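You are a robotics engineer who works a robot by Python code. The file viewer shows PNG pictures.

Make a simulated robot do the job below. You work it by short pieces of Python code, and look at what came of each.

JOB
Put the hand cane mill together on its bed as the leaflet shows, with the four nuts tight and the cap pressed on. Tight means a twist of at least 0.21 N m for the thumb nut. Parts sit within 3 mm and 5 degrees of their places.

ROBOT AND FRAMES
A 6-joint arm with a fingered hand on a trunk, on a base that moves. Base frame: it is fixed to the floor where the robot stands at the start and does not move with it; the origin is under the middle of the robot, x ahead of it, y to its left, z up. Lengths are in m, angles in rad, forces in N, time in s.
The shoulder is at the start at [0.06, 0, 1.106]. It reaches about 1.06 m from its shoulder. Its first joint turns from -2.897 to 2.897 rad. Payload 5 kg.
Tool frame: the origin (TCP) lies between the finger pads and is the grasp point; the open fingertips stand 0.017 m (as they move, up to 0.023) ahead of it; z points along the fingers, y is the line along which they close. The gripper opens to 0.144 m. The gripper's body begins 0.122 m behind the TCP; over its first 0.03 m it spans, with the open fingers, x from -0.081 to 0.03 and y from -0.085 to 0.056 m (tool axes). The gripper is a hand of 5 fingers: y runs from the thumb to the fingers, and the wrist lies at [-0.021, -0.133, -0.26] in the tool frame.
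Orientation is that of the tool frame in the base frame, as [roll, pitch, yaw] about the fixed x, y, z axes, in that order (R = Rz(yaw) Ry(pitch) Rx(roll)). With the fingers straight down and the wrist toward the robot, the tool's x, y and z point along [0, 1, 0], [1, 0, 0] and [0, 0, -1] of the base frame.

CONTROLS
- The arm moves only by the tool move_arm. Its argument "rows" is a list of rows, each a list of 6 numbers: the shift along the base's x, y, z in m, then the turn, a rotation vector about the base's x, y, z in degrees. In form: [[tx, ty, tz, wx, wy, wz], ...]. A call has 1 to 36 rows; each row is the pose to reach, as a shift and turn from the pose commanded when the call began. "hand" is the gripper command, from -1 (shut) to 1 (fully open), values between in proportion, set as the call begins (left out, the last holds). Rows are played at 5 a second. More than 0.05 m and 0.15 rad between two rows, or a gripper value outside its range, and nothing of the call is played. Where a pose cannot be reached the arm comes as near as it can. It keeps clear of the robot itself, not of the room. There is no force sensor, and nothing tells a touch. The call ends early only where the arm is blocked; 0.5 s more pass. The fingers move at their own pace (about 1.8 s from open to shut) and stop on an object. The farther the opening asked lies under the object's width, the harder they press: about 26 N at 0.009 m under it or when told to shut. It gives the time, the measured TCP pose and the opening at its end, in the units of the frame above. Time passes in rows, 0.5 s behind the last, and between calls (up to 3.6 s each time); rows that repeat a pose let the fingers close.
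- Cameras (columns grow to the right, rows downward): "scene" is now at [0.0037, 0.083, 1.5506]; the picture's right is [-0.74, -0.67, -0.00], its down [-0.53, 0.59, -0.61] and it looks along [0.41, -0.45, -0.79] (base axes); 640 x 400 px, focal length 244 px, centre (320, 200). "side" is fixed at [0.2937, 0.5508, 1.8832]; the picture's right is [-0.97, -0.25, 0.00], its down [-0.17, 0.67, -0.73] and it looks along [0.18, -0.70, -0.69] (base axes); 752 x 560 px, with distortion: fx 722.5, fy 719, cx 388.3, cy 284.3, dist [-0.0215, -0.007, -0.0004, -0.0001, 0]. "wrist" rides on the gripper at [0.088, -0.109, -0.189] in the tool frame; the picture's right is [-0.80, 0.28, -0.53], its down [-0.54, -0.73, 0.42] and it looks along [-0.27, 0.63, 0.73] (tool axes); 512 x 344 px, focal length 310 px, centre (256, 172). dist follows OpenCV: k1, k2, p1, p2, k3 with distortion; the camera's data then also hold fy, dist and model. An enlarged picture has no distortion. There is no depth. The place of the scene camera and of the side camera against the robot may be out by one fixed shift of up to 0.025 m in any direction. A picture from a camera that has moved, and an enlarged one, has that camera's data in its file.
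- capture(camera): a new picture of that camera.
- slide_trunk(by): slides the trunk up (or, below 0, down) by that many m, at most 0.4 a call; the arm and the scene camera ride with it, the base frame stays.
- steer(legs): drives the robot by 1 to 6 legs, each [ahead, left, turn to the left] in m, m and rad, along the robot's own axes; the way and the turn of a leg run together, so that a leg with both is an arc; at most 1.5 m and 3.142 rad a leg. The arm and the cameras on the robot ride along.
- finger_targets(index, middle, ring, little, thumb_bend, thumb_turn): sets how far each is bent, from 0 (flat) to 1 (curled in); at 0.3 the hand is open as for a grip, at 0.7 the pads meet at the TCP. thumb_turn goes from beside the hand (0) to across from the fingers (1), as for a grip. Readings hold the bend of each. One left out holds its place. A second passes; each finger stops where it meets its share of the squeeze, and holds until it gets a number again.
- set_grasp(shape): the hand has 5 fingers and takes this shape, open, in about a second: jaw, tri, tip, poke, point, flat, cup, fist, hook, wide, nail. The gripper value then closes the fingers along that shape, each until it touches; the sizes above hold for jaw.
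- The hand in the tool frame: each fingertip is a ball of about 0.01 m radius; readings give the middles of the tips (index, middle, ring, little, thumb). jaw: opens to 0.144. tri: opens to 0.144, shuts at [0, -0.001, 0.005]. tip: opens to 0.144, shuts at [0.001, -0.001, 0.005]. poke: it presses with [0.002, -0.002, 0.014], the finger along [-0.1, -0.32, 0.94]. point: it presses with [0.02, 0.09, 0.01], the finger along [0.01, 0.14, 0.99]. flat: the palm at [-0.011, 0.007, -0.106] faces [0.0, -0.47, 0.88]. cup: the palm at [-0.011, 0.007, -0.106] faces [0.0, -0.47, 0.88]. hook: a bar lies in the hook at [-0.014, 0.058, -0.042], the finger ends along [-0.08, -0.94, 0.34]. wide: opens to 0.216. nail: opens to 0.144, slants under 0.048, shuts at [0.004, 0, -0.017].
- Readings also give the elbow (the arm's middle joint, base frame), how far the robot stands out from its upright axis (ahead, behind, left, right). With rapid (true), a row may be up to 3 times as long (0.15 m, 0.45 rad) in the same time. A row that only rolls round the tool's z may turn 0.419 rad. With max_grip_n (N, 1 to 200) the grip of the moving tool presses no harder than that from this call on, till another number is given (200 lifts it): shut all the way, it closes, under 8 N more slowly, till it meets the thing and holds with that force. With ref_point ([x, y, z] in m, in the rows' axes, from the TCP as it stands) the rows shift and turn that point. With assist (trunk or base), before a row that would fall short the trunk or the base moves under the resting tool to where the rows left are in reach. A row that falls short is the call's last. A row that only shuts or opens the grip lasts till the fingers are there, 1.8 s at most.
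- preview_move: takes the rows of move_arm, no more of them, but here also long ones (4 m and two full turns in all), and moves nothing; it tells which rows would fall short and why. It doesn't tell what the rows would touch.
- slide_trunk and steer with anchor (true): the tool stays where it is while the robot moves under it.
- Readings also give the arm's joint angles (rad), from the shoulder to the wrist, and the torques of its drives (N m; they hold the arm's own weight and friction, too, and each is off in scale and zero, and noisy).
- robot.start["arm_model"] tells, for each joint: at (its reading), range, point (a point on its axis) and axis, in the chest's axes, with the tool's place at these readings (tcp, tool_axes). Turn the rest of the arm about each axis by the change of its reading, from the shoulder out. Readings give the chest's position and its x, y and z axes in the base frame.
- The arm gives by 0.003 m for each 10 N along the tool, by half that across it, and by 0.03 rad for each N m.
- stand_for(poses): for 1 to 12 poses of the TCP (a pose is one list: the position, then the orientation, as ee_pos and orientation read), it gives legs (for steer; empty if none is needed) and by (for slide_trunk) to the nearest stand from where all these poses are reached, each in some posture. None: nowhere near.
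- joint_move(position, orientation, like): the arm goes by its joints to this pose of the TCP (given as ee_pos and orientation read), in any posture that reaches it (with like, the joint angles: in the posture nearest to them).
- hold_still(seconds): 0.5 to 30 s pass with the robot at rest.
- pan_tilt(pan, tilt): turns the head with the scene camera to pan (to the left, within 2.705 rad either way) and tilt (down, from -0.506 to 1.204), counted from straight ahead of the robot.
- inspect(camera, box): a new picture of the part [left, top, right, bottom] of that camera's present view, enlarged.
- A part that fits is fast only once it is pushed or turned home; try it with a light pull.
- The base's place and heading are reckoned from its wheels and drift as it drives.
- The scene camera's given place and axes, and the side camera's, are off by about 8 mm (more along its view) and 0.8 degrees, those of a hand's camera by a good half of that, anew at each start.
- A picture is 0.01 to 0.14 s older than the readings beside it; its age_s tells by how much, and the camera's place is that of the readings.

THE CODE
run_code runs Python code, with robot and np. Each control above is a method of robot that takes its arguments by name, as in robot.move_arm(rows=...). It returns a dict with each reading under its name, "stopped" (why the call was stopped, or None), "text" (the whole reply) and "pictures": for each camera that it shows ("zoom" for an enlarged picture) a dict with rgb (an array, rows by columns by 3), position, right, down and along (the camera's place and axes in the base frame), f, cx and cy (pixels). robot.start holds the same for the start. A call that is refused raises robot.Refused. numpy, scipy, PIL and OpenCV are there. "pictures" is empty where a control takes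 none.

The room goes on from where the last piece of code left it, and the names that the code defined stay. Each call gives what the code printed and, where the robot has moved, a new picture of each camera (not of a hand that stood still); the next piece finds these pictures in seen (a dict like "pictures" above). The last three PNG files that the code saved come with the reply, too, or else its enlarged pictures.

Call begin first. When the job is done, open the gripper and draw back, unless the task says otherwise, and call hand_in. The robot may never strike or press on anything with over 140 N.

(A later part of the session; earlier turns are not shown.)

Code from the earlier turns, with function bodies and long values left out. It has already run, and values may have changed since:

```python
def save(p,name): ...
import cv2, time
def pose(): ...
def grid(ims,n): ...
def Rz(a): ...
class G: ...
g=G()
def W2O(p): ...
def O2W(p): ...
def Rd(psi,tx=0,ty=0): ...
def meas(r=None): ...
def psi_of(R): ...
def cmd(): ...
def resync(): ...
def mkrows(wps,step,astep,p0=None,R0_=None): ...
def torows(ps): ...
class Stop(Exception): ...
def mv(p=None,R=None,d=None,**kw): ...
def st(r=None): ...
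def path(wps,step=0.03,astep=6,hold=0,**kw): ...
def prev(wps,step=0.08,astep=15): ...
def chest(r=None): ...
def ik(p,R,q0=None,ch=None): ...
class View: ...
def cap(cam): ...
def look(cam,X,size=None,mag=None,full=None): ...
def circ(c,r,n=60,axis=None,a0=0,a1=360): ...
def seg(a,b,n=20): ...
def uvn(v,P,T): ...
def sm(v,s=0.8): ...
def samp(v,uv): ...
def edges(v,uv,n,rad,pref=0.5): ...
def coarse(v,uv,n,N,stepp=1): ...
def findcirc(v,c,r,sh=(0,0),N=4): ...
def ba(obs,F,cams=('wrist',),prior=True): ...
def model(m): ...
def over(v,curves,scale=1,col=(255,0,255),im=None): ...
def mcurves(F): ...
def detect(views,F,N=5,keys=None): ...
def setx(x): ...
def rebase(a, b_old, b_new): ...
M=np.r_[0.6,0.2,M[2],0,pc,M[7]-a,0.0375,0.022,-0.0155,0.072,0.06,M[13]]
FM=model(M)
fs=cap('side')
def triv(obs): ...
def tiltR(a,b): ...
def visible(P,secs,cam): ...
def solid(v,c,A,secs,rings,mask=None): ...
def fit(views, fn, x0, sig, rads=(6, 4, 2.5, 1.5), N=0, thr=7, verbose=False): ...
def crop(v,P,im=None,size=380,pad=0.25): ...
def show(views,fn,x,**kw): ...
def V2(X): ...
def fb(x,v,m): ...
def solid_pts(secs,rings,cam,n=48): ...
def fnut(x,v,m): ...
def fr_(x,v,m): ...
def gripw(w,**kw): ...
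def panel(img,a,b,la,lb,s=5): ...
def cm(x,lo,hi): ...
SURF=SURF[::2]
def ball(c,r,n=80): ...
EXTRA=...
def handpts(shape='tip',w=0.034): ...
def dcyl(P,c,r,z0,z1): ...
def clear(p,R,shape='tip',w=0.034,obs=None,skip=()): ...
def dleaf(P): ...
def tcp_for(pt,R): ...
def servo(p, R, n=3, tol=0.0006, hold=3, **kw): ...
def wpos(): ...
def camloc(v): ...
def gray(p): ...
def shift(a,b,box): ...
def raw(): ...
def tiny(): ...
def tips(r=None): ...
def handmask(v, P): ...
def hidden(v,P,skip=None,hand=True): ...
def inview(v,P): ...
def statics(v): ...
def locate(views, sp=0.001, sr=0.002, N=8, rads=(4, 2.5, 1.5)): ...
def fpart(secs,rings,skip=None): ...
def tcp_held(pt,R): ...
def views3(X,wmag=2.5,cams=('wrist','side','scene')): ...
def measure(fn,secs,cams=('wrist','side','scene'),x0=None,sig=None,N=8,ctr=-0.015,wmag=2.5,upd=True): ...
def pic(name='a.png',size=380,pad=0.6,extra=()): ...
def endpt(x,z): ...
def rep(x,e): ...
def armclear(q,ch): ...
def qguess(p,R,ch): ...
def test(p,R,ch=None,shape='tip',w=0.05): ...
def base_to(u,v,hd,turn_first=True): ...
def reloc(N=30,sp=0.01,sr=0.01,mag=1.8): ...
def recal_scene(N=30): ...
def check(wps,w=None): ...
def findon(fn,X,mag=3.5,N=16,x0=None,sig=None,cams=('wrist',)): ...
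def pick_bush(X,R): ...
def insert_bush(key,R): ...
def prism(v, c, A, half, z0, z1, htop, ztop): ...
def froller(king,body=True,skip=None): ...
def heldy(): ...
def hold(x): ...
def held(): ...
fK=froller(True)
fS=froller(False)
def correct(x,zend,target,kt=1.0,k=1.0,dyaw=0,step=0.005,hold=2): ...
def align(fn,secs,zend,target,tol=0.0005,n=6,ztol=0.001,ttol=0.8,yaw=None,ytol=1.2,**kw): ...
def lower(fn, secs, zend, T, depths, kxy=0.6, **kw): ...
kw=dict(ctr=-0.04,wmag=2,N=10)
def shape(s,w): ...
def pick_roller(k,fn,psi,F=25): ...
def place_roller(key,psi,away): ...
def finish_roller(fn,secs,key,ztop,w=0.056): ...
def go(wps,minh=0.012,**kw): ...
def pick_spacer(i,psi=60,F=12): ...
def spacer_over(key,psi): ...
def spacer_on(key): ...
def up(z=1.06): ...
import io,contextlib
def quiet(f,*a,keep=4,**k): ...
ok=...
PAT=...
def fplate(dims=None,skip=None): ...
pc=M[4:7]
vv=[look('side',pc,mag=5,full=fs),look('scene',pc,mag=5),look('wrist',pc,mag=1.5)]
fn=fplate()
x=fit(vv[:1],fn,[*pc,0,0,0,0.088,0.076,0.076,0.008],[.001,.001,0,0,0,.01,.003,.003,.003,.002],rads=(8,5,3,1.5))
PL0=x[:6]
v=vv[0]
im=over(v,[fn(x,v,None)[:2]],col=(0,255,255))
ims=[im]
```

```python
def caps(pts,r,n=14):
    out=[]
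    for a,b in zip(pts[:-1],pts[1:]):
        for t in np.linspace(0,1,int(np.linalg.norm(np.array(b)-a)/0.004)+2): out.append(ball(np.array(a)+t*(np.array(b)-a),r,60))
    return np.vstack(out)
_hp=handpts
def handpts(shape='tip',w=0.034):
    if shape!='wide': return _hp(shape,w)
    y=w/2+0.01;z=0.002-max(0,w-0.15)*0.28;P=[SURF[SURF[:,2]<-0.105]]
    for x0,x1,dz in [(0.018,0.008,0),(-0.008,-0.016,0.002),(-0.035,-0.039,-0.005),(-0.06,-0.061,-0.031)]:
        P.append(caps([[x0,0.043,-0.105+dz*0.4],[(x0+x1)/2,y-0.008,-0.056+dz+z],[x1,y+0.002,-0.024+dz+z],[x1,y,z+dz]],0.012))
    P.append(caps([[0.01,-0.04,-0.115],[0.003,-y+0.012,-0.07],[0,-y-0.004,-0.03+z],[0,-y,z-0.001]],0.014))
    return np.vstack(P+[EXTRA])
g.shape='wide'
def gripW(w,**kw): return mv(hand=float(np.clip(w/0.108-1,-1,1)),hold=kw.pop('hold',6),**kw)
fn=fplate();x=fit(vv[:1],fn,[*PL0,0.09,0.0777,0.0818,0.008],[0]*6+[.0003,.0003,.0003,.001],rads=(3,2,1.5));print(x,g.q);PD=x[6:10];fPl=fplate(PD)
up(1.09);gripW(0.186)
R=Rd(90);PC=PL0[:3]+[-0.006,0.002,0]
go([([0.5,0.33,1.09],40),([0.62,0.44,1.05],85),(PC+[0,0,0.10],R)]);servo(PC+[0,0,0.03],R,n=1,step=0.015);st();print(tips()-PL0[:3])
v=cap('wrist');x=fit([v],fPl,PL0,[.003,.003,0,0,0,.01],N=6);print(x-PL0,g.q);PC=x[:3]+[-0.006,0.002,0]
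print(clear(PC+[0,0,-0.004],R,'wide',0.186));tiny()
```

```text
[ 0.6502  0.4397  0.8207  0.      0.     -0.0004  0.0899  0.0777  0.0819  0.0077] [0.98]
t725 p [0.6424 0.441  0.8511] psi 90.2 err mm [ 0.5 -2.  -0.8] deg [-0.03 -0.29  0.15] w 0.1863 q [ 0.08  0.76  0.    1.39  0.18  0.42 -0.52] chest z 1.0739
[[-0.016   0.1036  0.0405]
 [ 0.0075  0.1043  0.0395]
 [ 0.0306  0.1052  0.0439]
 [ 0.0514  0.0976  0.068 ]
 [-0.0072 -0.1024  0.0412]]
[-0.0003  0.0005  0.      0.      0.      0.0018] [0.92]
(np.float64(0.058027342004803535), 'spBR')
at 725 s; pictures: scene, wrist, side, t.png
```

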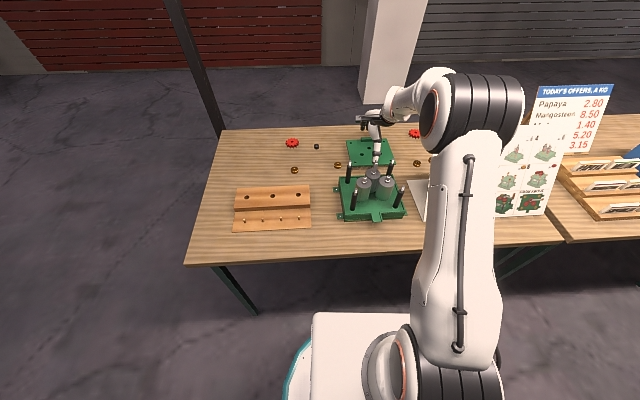

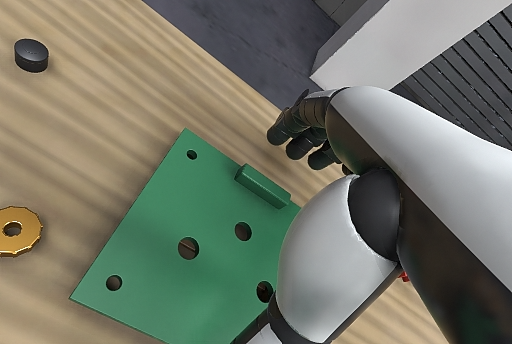

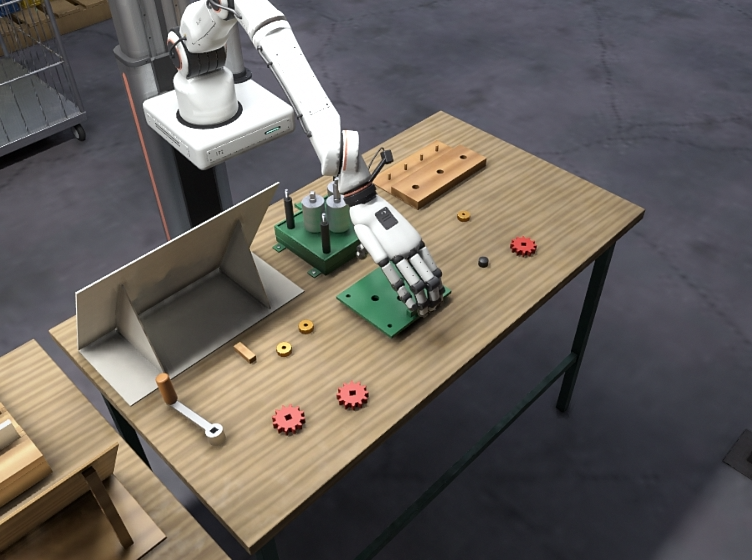

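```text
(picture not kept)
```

```python
gripW(0.178,hold=3)
print(servo([PC[0],PC[1],0.8175],R,step=0.006));print(tips()-PL0[:3])
gripW(0.141,max_grip_n=30,hold=8);st();print(tips()-PL0[:3])
x=findon(fPl,PL0[:3],x0=PL0,sig=[.003,.003,.002,.02,.02,.03],mag=1.3,N=6,cams=('wrist','side'));print(x-PL0,g.q);hold(x)
mv(d=[0,0,0.012],step=0.003,hold=3);st()
x=findon(fPl,held()[:3],x0=held(),sig=[.003,.003,.005,.05,.05,.03],mag=1.3,N=10,cams=('wrist','side'));print(x-PL0,g.q);pic(pad=0.1,size=500)
```

```text
[-0.0002  0.0005  0.0016]
[[-0.0145  0.1003  0.001 ]
 [ 0.0084  0.101   0.0016]
 [ 0.033   0.1012  0.0061]
 [ 0.056   0.0965  0.0318]
 [-0.0058 -0.097   0.0033]]
t733 p [0.6441 0.442  0.8166] psi 90.2 err mm [ 0.7 -1.3 -0.2] deg [-0.26 -0.06  0.15] w 0.1539 q [ 0.09  0.81  0.    1.39  0.25  0.37 -0.56] chest z 1.0739
[[-0.0146  0.09   -0.0052]
 [ 0.0085  0.0892 -0.0081]
 [ 0.0327  0.0891 -0.0036]
 [ 0.0545  0.0817  0.0214]
 [-0.0063 -0.0855 -0.0029]]
[ 0.      0.0003  0.0003 -0.0009 -0.0022 -0.0052] [0.69, 0.86]
t735 p [0.6439 0.4434 0.8277] psi 90.2 err mm [ 0.5  0.1 -1.1] deg [ 0.21 -0.23  0.21] w 0.1543 q [ 0.09  0.8   0.    1.39  0.23  0.38 -0.55] chest z 1.0738
[ 0.0007  0.0029  0.0112  0.0049 -0.0099 -0.0072] [0.98, 0.87]
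at 735 s; pictures: scene, wrist, side, a.png
```

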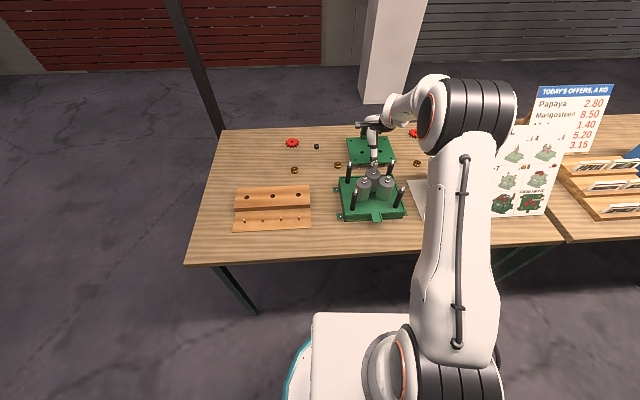

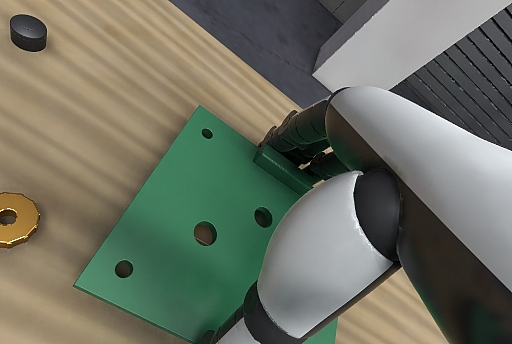

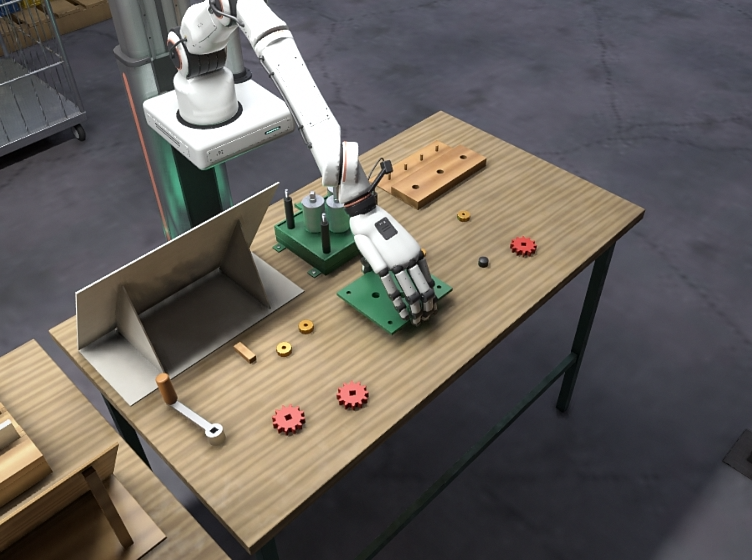

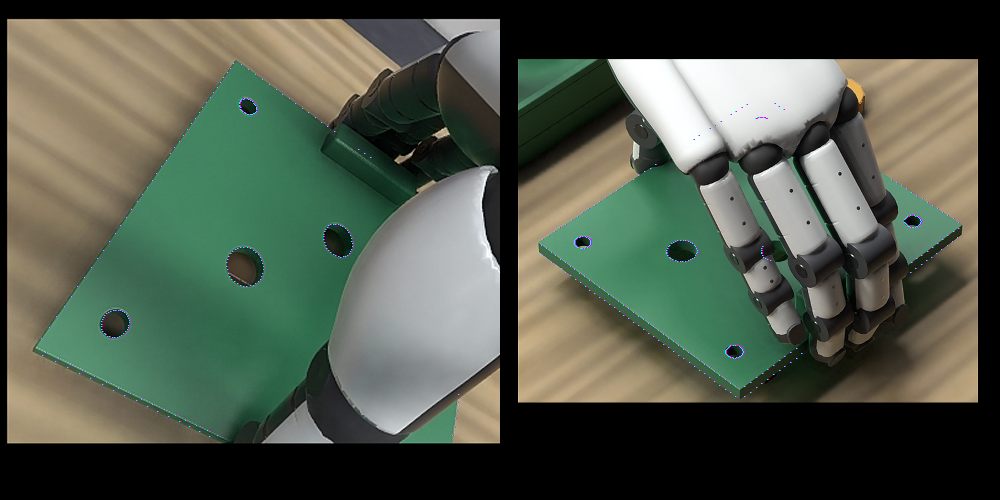

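```python
hold(x)
g.boxes=[]
_hidden=hidden
def hidden(v,P,skip=None,hand=True):
    h=_hidden(v,P,skip,hand)
    for name,c,A,lo,hi in g.boxes:
        if name==skip: continue
        Q=(P-c)@A;d=A.T@(v.C-c)-Q;L=np.linalg.norm(d,axis=1);d=d/L[:,None];d[np.abs(d)<1e-9]=1e-9
        ta=(np.array(lo)-Q)/d;tb=(np.array(hi)-Q)/d;h|=np.minimum(np.maximum(ta,tb).min(1),L)>np.maximum(np.minimum(ta,tb).max(1),0.0015)
    return h
def setplate(x,m=0.002):
    A=tiltR(x[3],x[4])@Rz(x[5])
    g.boxes=[('plate',x[:3],A,[-PD[0]-m,-PD[1]-m,-0.008],[PD[0]+m,PD[2]+m,-0.0003]),('lug',x[:3],A,[-0.03,0.060,0.0002],[0.03,0.078,0.017])]
fPl=fplate(PD,skip='plate')
def mplate(N=8):
    x0=held();setplate(x0);vv=[cap('wrist'),look('side',x0[:3]-[0,0,0.02],mag=5,full=fs),look('scene',x0[:3]-[0,0,0.03],mag=4.5)];use=[vv[1]];L=[]
    for v in (vv[0],vv[2]):
        e=locate([v],N=5);L.append(g.lq[:2] if e is not None else None)
        if e is not None and g.lq[0]>0.45: use.append(v)
    x=fit(use,fPl,x0,[.002]*3+[.02]*3,N=N);g.vv=vv;g.use=use;g.fn=fPl;g.x=x;hold(x);setplate(x)
    print('plate off',np.round((x[:3]-[0.6,0.2,0.925])*1e3,2),'deg',np.round(np.degrees(x[3:]),2),[v.cam[:2] for v in use],g.q,L,'w',g.last['width']);return x
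go([([0.644,0.44,1.015],R),(tcp_held([0.6,0.2,1.012],R),R)],step=0.012,hold=3,minh=0.005);st()
v=recal_scene(N=10)
x=mplate(12);pic(pad=0.15,size=500)
```

```text
t744 p [0.5952 0.2018 1.0057] psi 90.2 err mm [ 2.2  1.  -2.1] deg [ 0.09 -0.29  0.21] w 0.1365 q [ 0.07 -0.07  0.    2.14  0.09  0.5  -0.46] chest z 1.0746
scene (0.79, 1277, array([ 1. ,  1.7,  0.9, -3. , -0. ,  1.7]))
plate off [ 3.69 -2.12 86.48] deg [-3.53 -3.74 -2.85] ['si', 'wr', 'sc'] [0.01, 0.25, 0.12] [(0.97, 60), (0.76, 827)] w 0.1365
at 744 s; pictures: scene, wrist, side, a.png
```

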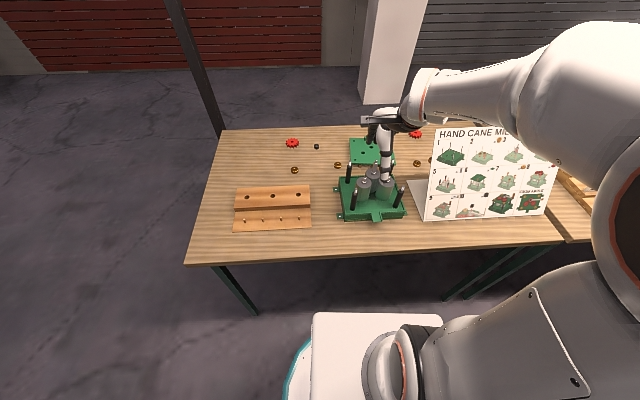

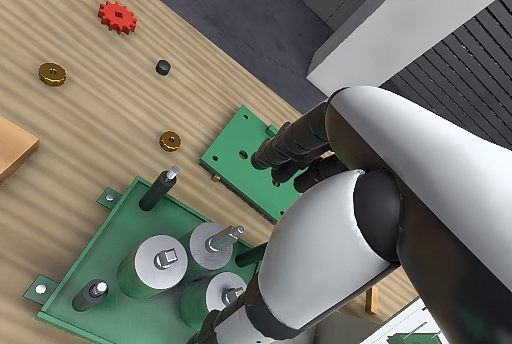

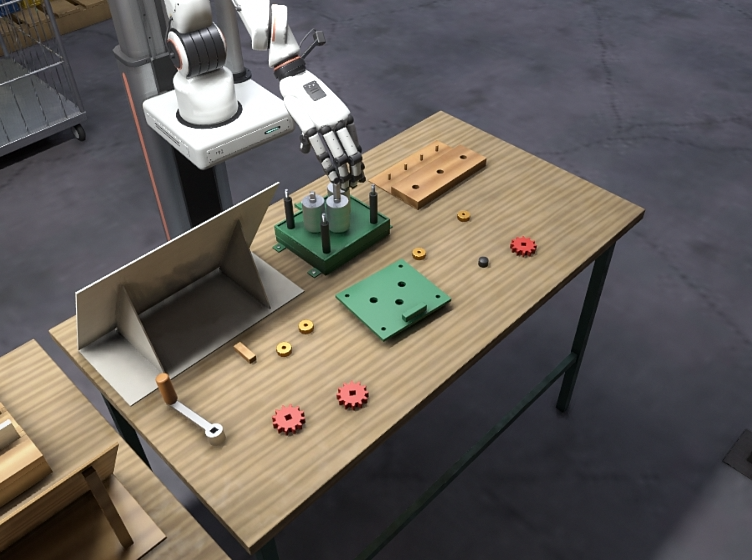

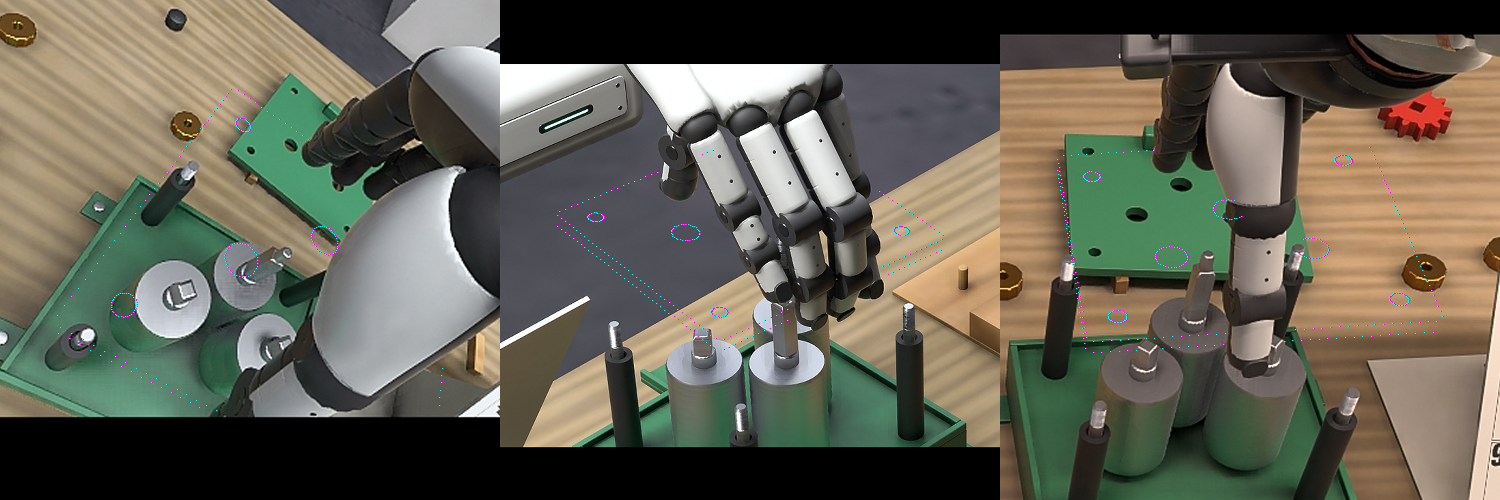

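```python
g.boxes=[]
up(1.08);go([([0.5,0.3,1.08],70)],hold=3)
v=recal_scene(N=6)
vs_=look('side',[0.65,0.45,0.82],mag=5,full=fs)
x=fit([vs_],fPl,[0.655,0.452,0.8207,0,0,-0.07],[.005,.005,0,0,0,.05],rads=(14,10,6,3,1.5),N=20);print(x,g.q)
vh=look('scene',[0.65,0.45,0.82],mag=5)
x=fit([vs_,vh],fPl,x,[.002,.002,.002,.02,.02,.02],N=4);print(x,g.q);PL1=x
save(grid([over(v,[fPl(x,v,None)[:2]],col=(0,255,255)) for v in (vs_,vh)],2),'a.png')
def check_rollers():
    for key in 'KLR':
        keep=g.solids.pop('roller'+key);fn=fK if key=='K' else fS;x=measure(fn,keep[2],x0=g.rx[key],upd=False,**kw);g.solids['roller'+key]=(x[:3],tiltR(x[3],x[4]),keep[2],[]);g.rx[key]=x
        print(key,'top',np.round((endpt(x,0.015)-FM['b'+key])*1e3,2),'yaw %.1f'%np.degrees(x[5]),g.q)
check_rollers()
```

```text
scene (0.78, 1487, array([ 0.1, -0.3,  0.1,  0.3,  0.3, -0.3]))
[ 0.6584  0.4453  0.8207  0.      0.     -0.1148] [0.98]
[ 0.6579  0.4448  0.82   -0.0014  0.0002 -0.1142] [0.98, 0.89]
K top [ 0.63 -0.16 93.15] yaw -89.9 [0.72, 0.68]
L top [ 0.54  0.21 93.21] yaw -41.7 [0.62, 0.78]
R top [-0.12 -0.37 93.23] yaw 45.9 [0.76, 0.75]
at 748 s; pictures: scene, wrist, side, a.png
```

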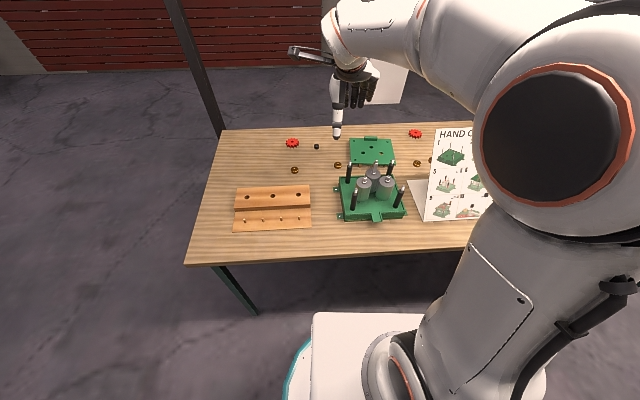

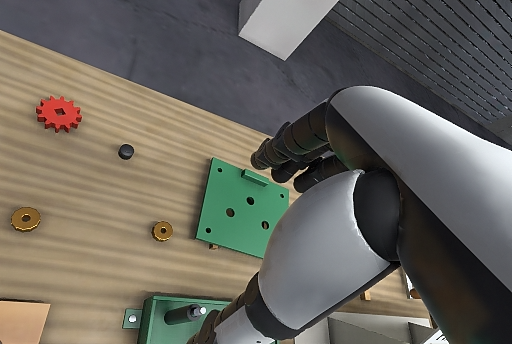

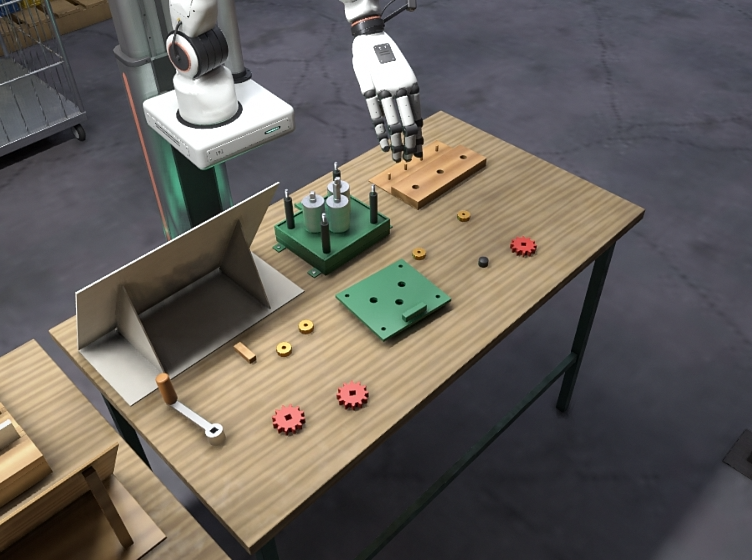

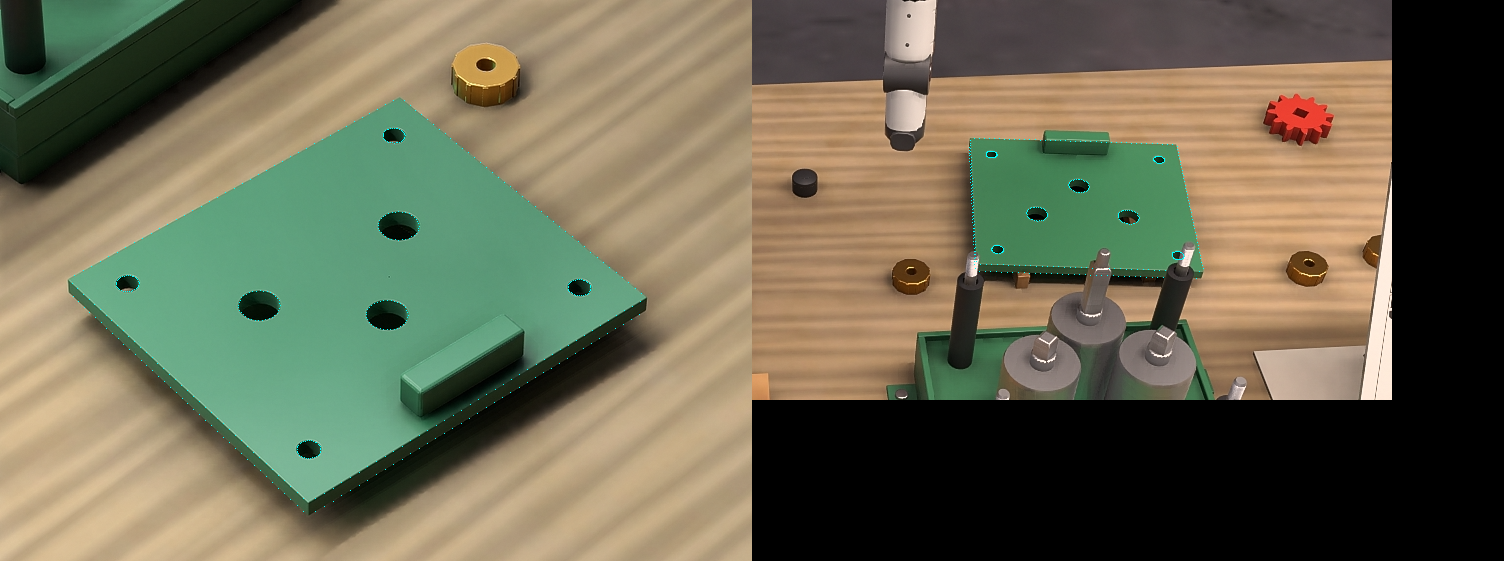

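```python
gripW(0.18);print(g.last['bend'],g.last['fingertips'])
for b in (0.18,0.26,0.3):
    g.last=robot.finger_targets(index=b,middle=b,ring=0.12,little=0.12,thumb_bend=b);g.last=robot.hold_still(seconds=0.5);print(b,g.last['width'],g.last['bend'],g.last['fingertips'])
r=mv(d=[0,0,0.001],hold=2);print(g.last['width'],g.last['bend'],g.last['shape']);tiny()
```

```text
[0.24, 0.24, 0.22, 0.17, 0.0, 1.0] [[0.0089, 0.0987, -0.0063], [-0.0161, 0.0994, -0.0055], [-0.0388, 0.102, -0.0107], [-0.0607, 0.0924, -0.0354], [-0.0007, -0.1012, -0.0083]]
0.18 0.1863 [0.18, 0.19, 0.13, 0.12, 0.22, 1.0] [[0.011, 0.1054, -0.0066], [-0.0157, 0.1099, -0.0014], [-0.0429, 0.1184, -0.0146], [-0.07, 0.0975, -0.0409], [-0.0291, -0.0906, -0.0059]]
0.26 0.1613 [0.26, 0.26, 0.12, 0.12, 0.23, 1.0] [[0.0095, 0.0906, 0.0011], [-0.0158, 0.0921, 0.0043], [-0.0434, 0.1187, -0.0156], [-0.07, 0.0975, -0.0409], [-0.028, -0.0828, -0.0024]]
0.3 0.1495 [0.3, 0.3, 0.12, 0.12, 0.33, 1.0] [[0.0084, 0.0821, 0.0043], [-0.0159, 0.0823, 0.0066], [-0.0434, 0.1187, -0.0156], [-0.07, 0.0975, -0.0409], [-0.0271, -0.0778, 0.0]]
0.1495 [0.3, 0.3, 0.12, 0.12, 0.33, 1.0] fingers
at 755 s; pictures: scene, wrist, side, t.png
```

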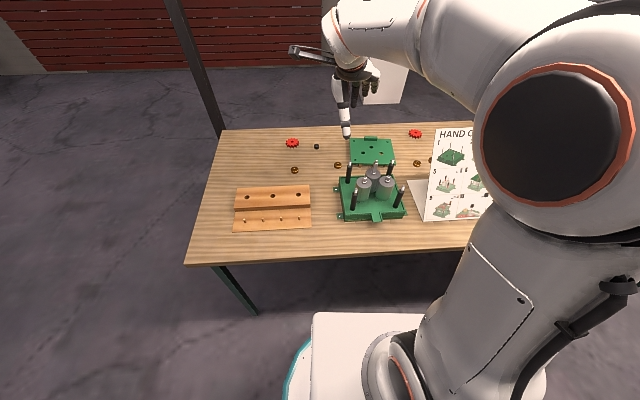

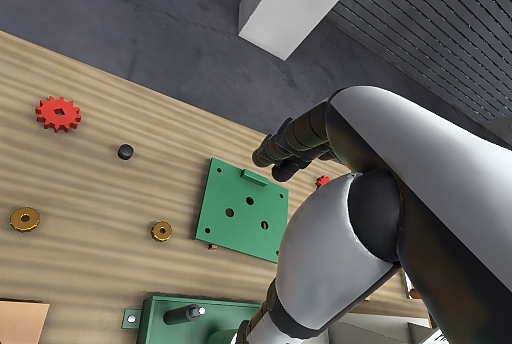

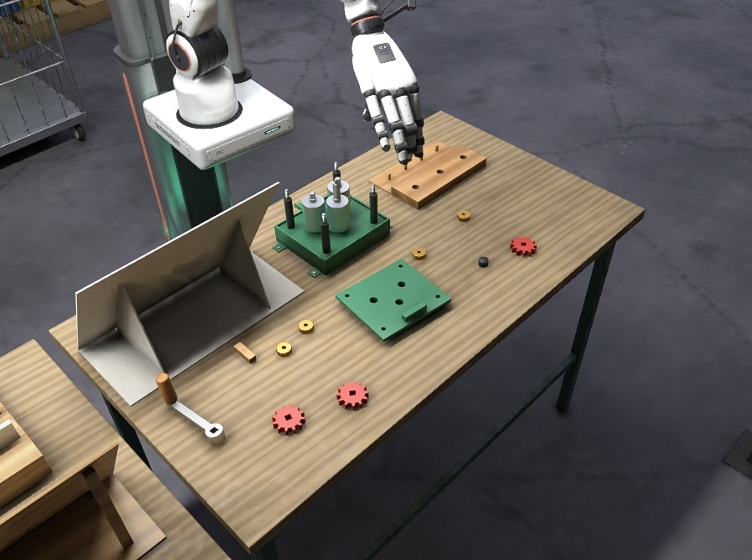

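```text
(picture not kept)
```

```python
for tt,tb in [(0.9,0.05),(0.9,0.2),(0.8,0.2),(0.8,0.05)]:
    robot.finger_targets(index=0.27,middle=0.27,ring=0.27,little=0.12,thumb_bend=tb,thumb_turn=tt);g.last=robot.hold_still(seconds=0.5);print(tt,tb,g.last['width'],g.last['bend'],g.last['fingertips'])
tiny()
```

```text
0.9 0.05 0.1844 [0.27, 0.27, 0.27, 0.12, 0.02, 0.86] [[0.0098, 0.0877, 0.0021], [-0.0163, 0.0899, 0.0051], [-0.0391, 0.0889, -0.0026], [-0.07, 0.0975, -0.0409], [0.0226, -0.1106, -0.012]]
0.9 0.2 0.1693 [0.27, 0.27, 0.27, 0.12, 0.17, 0.88] [[0.0098, 0.0877, 0.0021], [-0.0163, 0.0899, 0.0051], [-0.0391, 0.0889, -0.0026], [-0.07, 0.0975, -0.0409], [0.0217, -0.0959, -0.0031]]
0.8 0.2 0.1729 [0.27, 0.27, 0.27, 0.12, 0.19, 0.78] [[0.0098, 0.0877, 0.0021], [-0.0163, 0.0899, 0.0051], [-0.0391, 0.0889, -0.0026], [-0.07, 0.0975, -0.0409], [0.0435, -0.0975, -0.0068]]
0.8 0.05 0.1871 [0.27, 0.27, 0.27, 0.12, 0.04, 0.76] [[0.0098, 0.0877, 0.0021], [-0.0163, 0.0899, 0.0051], [-0.0391, 0.0889, -0.0026], [-0.07, 0.0975, -0.0409], [0.0441, -0.1109, -0.014]]
at 761 s; pictures: scene, wrist, side, t.png
```

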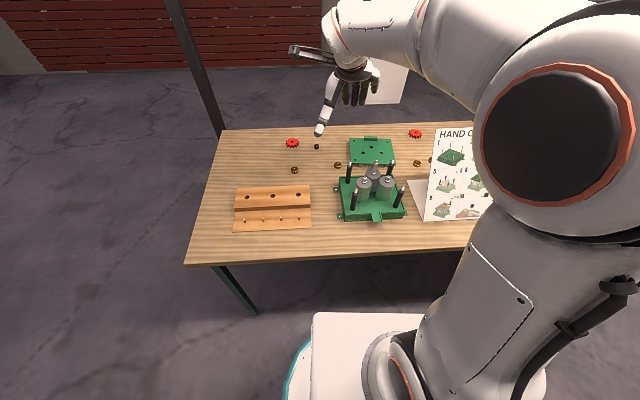

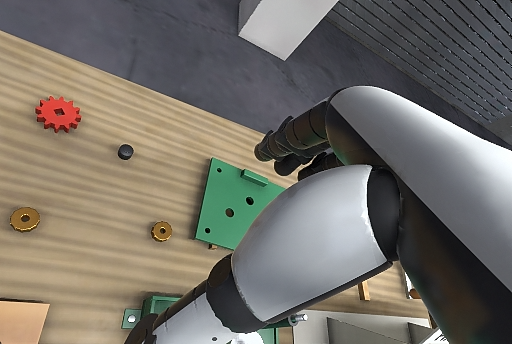

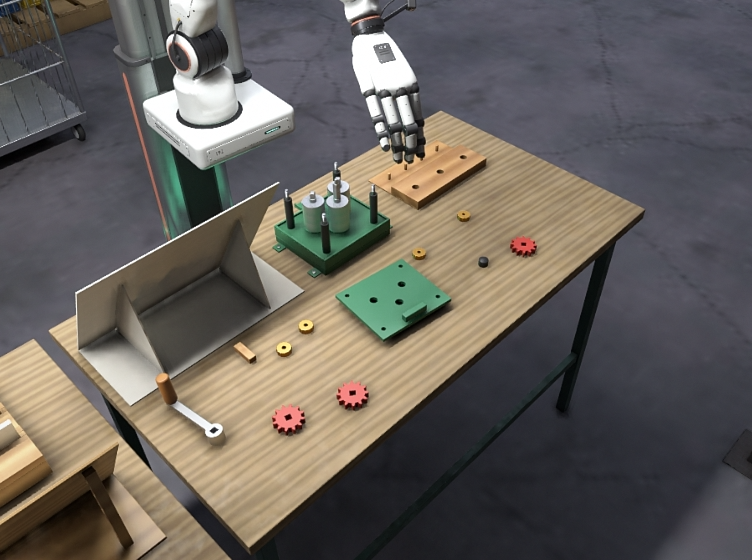

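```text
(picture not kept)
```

```python
def ft(**k):
    g.last=robot.finger_targets(**k);g.last=robot.hold_still(seconds=0.5);return g.last
r=ft(index=0.21,middle=0.21,ring=0.21,little=0.12,thumb_bend=0.12,thumb_turn=0.98);print(r['width'],r['bend'],r['fingertips'])
A1=Rz(PL1[5]);psi=90+np.degrees(PL1[5]);R=Rd(psi,-1.6,1.5)
tx=r['fingertips'][4][0];PC=PL1[:3]+A1@[0,0.002,0]-R@[-0.013,0,0]
go([([0.62,0.44,1.03],85),([PC[0],PC[1],0.92],R)]);servo([PC[0],PC[1],0.85],R,n=1,step=0.015)
v=cap('wrist');x=fit([v],fPl,PL1,[.003,.003,0,0,0,.01],N=6);print(x-PL1,g.q);PC=PC+x[:3]-PL1[:3]
print(servo([PC[0],PC[1],0.8150],R,step=0.006));print((tips()-PL1[:3])@A1)
t0=np.array(g.last['joint torques'])
r=ft(index=0.45,middle=0.45,ring=0.45,thumb_bend=0.45);r=g.last=robot.hold_still(seconds=1);print(r['bend'],r['width']);print((tips()-PL1[:3])@A1)
def watch(n,dt=2):
    for i in range(n):
        if i: g.last=robot.hold_still(seconds=dt)
        vv=[cap('wrist'),look('side',held()[:3],mag=5,full=fs)];x=fit(vv,fPl,held(),[.003,.003,.003,.03,.03,.03],N=8);hold(x);g.vv=vv;g.x=x;g.fn=fPl
        A=tiltR(x[3],x[4])@Rz(x[5]);print('t',g.last['time'],'z %.4f'%x[2],'deg',np.round(np.degrees(x[3:]),2),g.q,'tips',np.round(((tips()-x[:3])@A)[[0,1,2,4]].ravel()*1e3,1))
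hold(PL1);watch(1)
mv(d=[0,0,0.006],step=0.002,hold=2);print(np.array(g.last['joint torques'])-t0)
watch(5);pic(pad=0.1,size=450)
```

```text
0.1851 [0.21, 0.21, 0.21, 0.12, 0.22, 0.94] [[0.0099, 0.0992, -0.003], [-0.0157, 0.1038, 0.0019], [-0.0403, 0.1001, -0.0057], [-0.07, 0.0975, -0.0409], [0.0064, -0.1011, -0.0038]]
[0.002  0.0006 0.     0.     0.     0.0012] [0.92]
[-0.0001 -0.0002 -0.0013]
[[-0.0216  0.1021  0.002 ]
 [ 0.0039  0.107  -0.0033]
 [ 0.0287  0.1033  0.0036]
 [ 0.0588  0.1011  0.0379]
 [-0.0157 -0.0998 -0.0011]]
[0.31, 0.31, 0.32, 0.12, 0.15, 0.95] 0.1643
[[-0.0198  0.087  -0.0026]
 [ 0.0068  0.0819 -0.0077]
 [ 0.0314  0.0815 -0.0021]
 [ 0.0606  0.102   0.0408]
 [-0.0129 -0.0929 -0.0024]]
t 776.1 z 0.8208 deg [-0.   -0.03 -7.1 ] [0.92, 0.93] tips [-21.8  92.6  -3.4   4.8  87.8  -8.5  29.4  87.6  -2.9 -13.2 -87.2  -3.1]
[-0.1  -4.29  0.26 -2.7  -0.05 -0.46  0.11]
t 777.1 z 0.8218 deg [ 0.34 -0.04 -7.7 ] [0.94, 0.91] tips [-25.5  91.8  -4.7   2.4  89.3 -10.4  26.1  89.3  -4.  -14.8 -86.5  -0.7]
t 779.1 z 0.8219 deg [ 0.59 -0.05 -7.75] [0.9, 0.93] tips [-24.1  91.1  -4.4   3.   87.6 -10.6  27.5  88.7  -3.7 -13.3 -87.1   0.3]
t 781.1 z 0.8218 deg [ 0.58 -0.05 -7.74] [0.9, 0.92] tips [-24.1  91.1  -4.4   3.   87.6 -10.5  27.5  88.7  -3.7 -13.3 -87.1   0.3]
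t 783.1 z 0.8218 deg [ 0.58 -0.05 -7.74] [0.9, 0.91] tips [-24.1  91.1  -4.4   3.1  87.6 -10.6  27.5  88.7  -3.8 -13.3 -87.1   0.4]
t 785.1 z 0.8218 deg [ 0.57 -0.05 -7.73] [0.9, 0.91] tips [-24.1  91.1  -4.4   3.1  87.6 -10.6  27.5  88.7  -3.7 -13.3 -87.1   0.4]
at 785 s; pictures: scene, wrist, side, a.png
```

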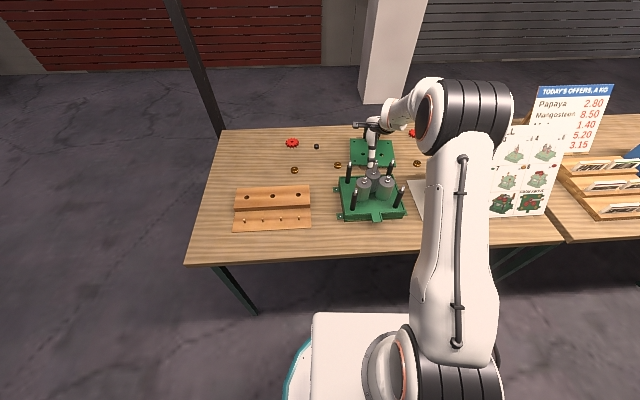

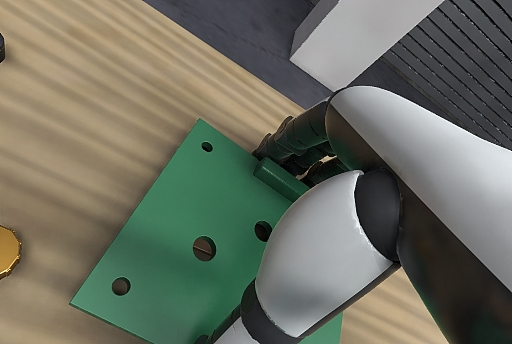

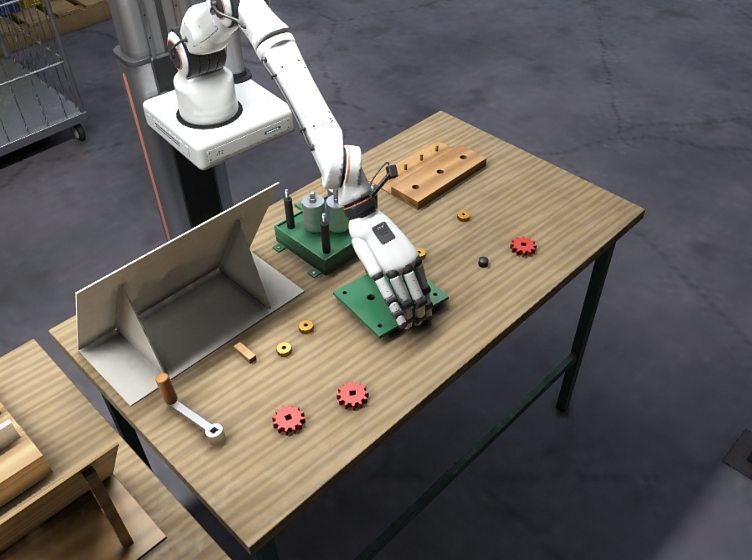

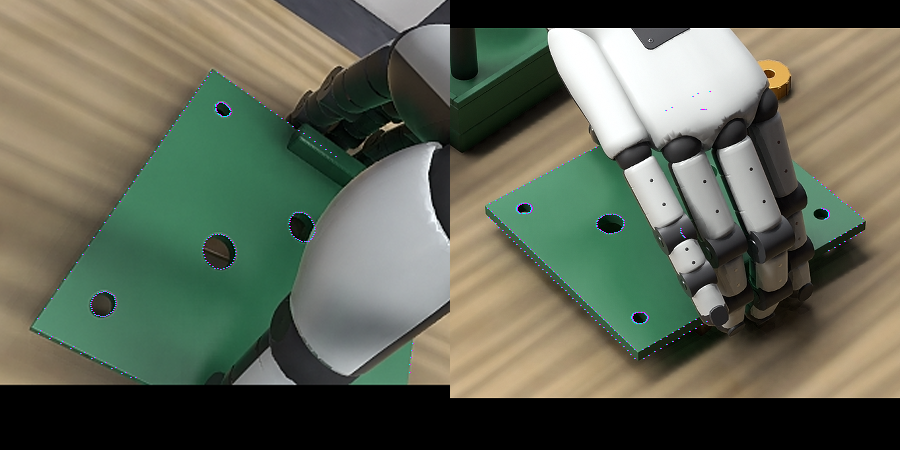

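```python
mv(d=[0,0,-0.003],step=0.002,hold=2)
ft(index=0.2,middle=0.2,ring=0.2,thumb_bend=0.0);mv(d=[0,0,0.06],step=0.008)
x=findon(fPl,held()[:3],x0=[*g.x[:2],0.8207,0,0,g.x[5]],sig=[.004,.004,0,0,0,.03],mag=1.3,N=12,cams=('side',));print(x,g.q);PL1=x
go([([0.62,0.42,1.05],80),([0.47,0.2,1.07],20),([0.46,0.15,1.07],-38)],hold=2);st()
ims=[]
def profile():
    v=look('side',meas()[0]+[0,0,0.05],0.36,full=fs);p,R=meas()
    ys=np.arange(-0.13,0.13,0.0005);zs=np.arange(-0.14,0.03,0.0005);Y,Z=np.meshgrid(ys,zs);P=np.c_[0*Y.ravel()+0.005,Y.ravel(),Z.ravel()]@R.T+p
    uv=(v.proj(P)-0.5).astype(np.float32);im=cv2.remap(v.rgb,uv[:,0].reshape(Y.shape),uv[:,1].reshape(Y.shape),cv2.INTER_LINEAR)
    im=np.uint8(255*(im/255.)**0.6)
    for t in np.array(g.last['fingertips'])[[0,4]]: cv2.circle(im,(int((t[1]+0.13)/0.0005),int((t[2]+0.14)/0.0005)),2,(255,0,0),-1)
    return im
g.last=robot.set_grasp(shape='wide');gripW(0.154);ims.append(profile());print(g.last['fingertips'])
ft(index=0.28,middle=0.28,ring=0.28,thumb_bend=0.2,thumb_turn=0.99);ims.append(profile());print(g.last['fingertips'])
ft(index=0.2,middle=0.2,ring=0.2,thumb_bend=0.38);ims.append(profile());print(g.last['fingertips'])
g.last=robot.set_grasp(shape='tri');gripw(0.012,hold=9);ims.append(profile());print(g.last['fingertips'])
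save(grid(ims,2),'a.png')
```

```text
[ 0.6572  0.437   0.8207  0.      0.     -0.1303] [0.81]
t796 p [0.4618 0.1481 1.0687] psi -37.6 err mm [ 1.8 -1.9 -1.3] deg [-0.14 -0.08  0.43] w 0.197 q [-0.47  0.38  0.    1.43 -1.26  2.42  1.66] chest z 1.0746
[[0.0083, 0.0862, 0.0021], [-0.0161, 0.0873, 0.0028], [-0.0392, 0.0873, -0.0019], [-0.0614, 0.0837, -0.0293], [0.0005, -0.0878, 0.0001]]
[[0.0085, 0.082, 0.0044], [-0.0163, 0.0868, 0.005], [-0.04, 0.0871, -0.0008], [-0.0614, 0.0837, -0.0293], [0.0034, -0.094, -0.0011]]
[[0.0113, 0.1016, -0.0049], [-0.016, 0.1054, 0.001], [-0.0416, 0.1037, -0.0079], [-0.0614, 0.0837, -0.0293], [0.0001, -0.0822, 0.0023]]
[[0.0114, 0.0156, 0.006], [-0.0134, 0.0169, 0.0059], [-0.0346, -0.009, -0.0779], [-0.0514, -0.0122, -0.0868], [0.0, -0.0171, 0.004]]
at 808 s; pictures: scene, wrist, side, a.png
```

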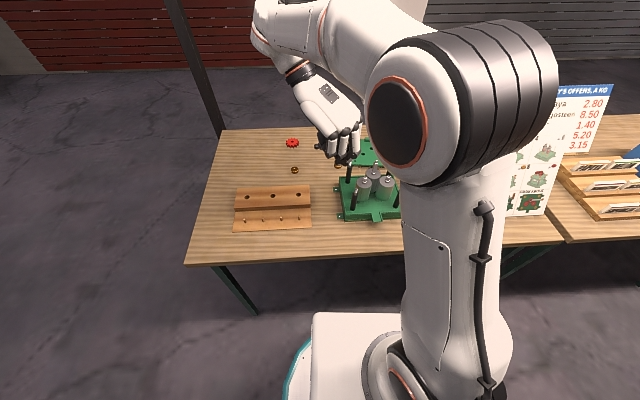

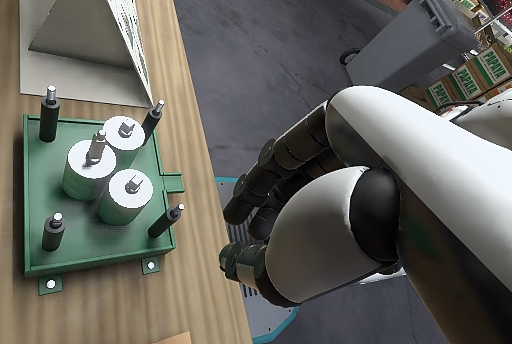

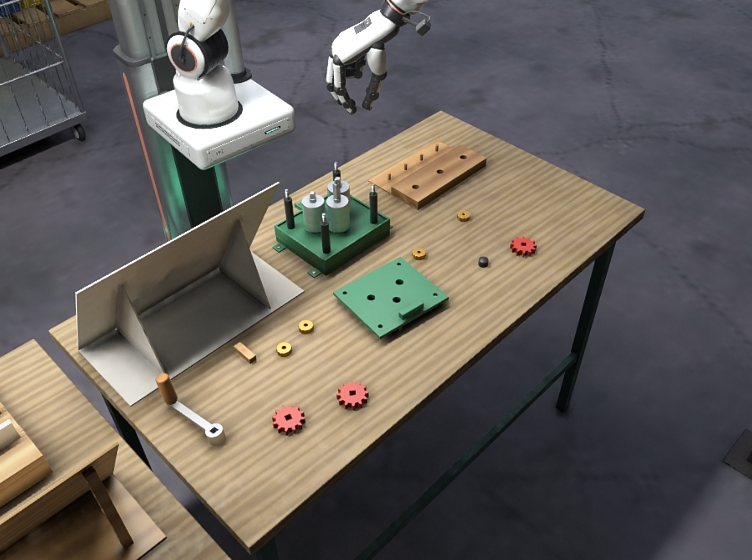

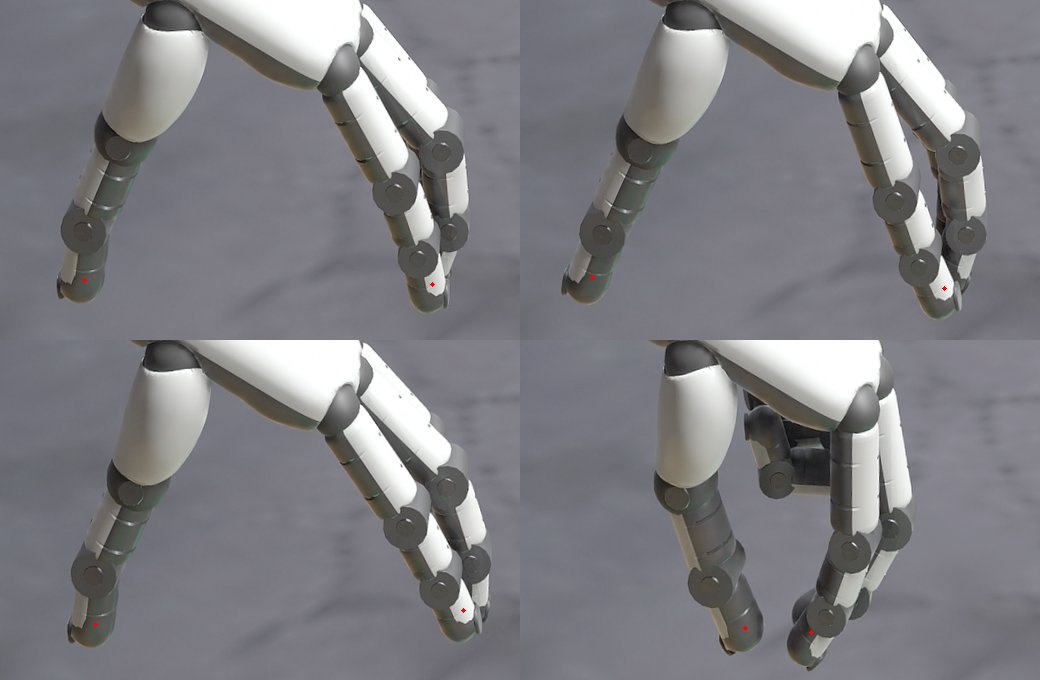

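```python
def fbox(base):
    def fn(x,v,m):
        u0,u1,v0,v1,h=x;A=Rz(base[5]);cs=[(u1,v1),(u0,v1),(u0,v0),(u1,v0)];nr=[(0,1),(-1,0),(0,-1),(1,0)];cam=A.T@(v.C-base[:3]);fv=[(cam[:2]-cs[i])@nr[i]>0 for i in range(4)];C=[];vis=[]
        for i in range(4):
            p,q=np.array(cs[i]),np.array(cs[(i+1)%4]);a,b=p+.15*(q-p),q+.15*(p-q)
            C+=[seg([*a,h],[*b,h],15),seg([*a,0],[*b,0],15),seg([*p,0.002],[*p,h-0.002],8)];vis+=[not fv[i]]*15+[fv[i]]*15+[fv[i]!=fv[i-1]]*8
        P=np.vstack([c[0] for c in C])@A.T+base[:3];T=np.vstack([c[1] for c in C])@A.T;m=np.array(vis) if m is None else m
        return P[m],T[m],m
    return fn
go([([0.47,0.2,1.07],20),([0.6,0.40,1.02],70)],hold=3)
vs_=look('side',PL1[:3]+[0,0.04,0],mag=6,full=fs);x=fit([vs_],fPl,PL1,[.002,.002,0,0,0,.02],N=4);PL1=x;print(x,g.q)
vw=look('wrist',PL1[:3]+[0,0.03,0],mag=2.2);xw=fit([vw],fPl,PL1,[.003,.003,0,0,0,.01],N=8);vw.C=vw.C-(xw[:3]-PL1[:3]);print(xw-PL1,g.q)
fn=fbox(PL1);L=fit([vs_,vw],fn,[-0.028,0.028,0.062,0.076,0.016],[.003]*5,rads=(8,5,3,2));print(L,g.q,g.sd)
save(grid(show([vs_,vw],fn,L,size=500),2),'a.png')
```

```text
[ 0.6571  0.4369  0.8207  0.      0.     -0.1305] [0.99]
[-0.0002 -0.      0.      0.      0.      0.0021] [0.88]
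[-0.0275  0.0274  0.0631  0.0751  0.0167] [0.76, 0.64] [0.0002 0.0002 0.0002 0.0001 0.0004]
at 813 s; pictures: scene, wrist, side, a.png
```

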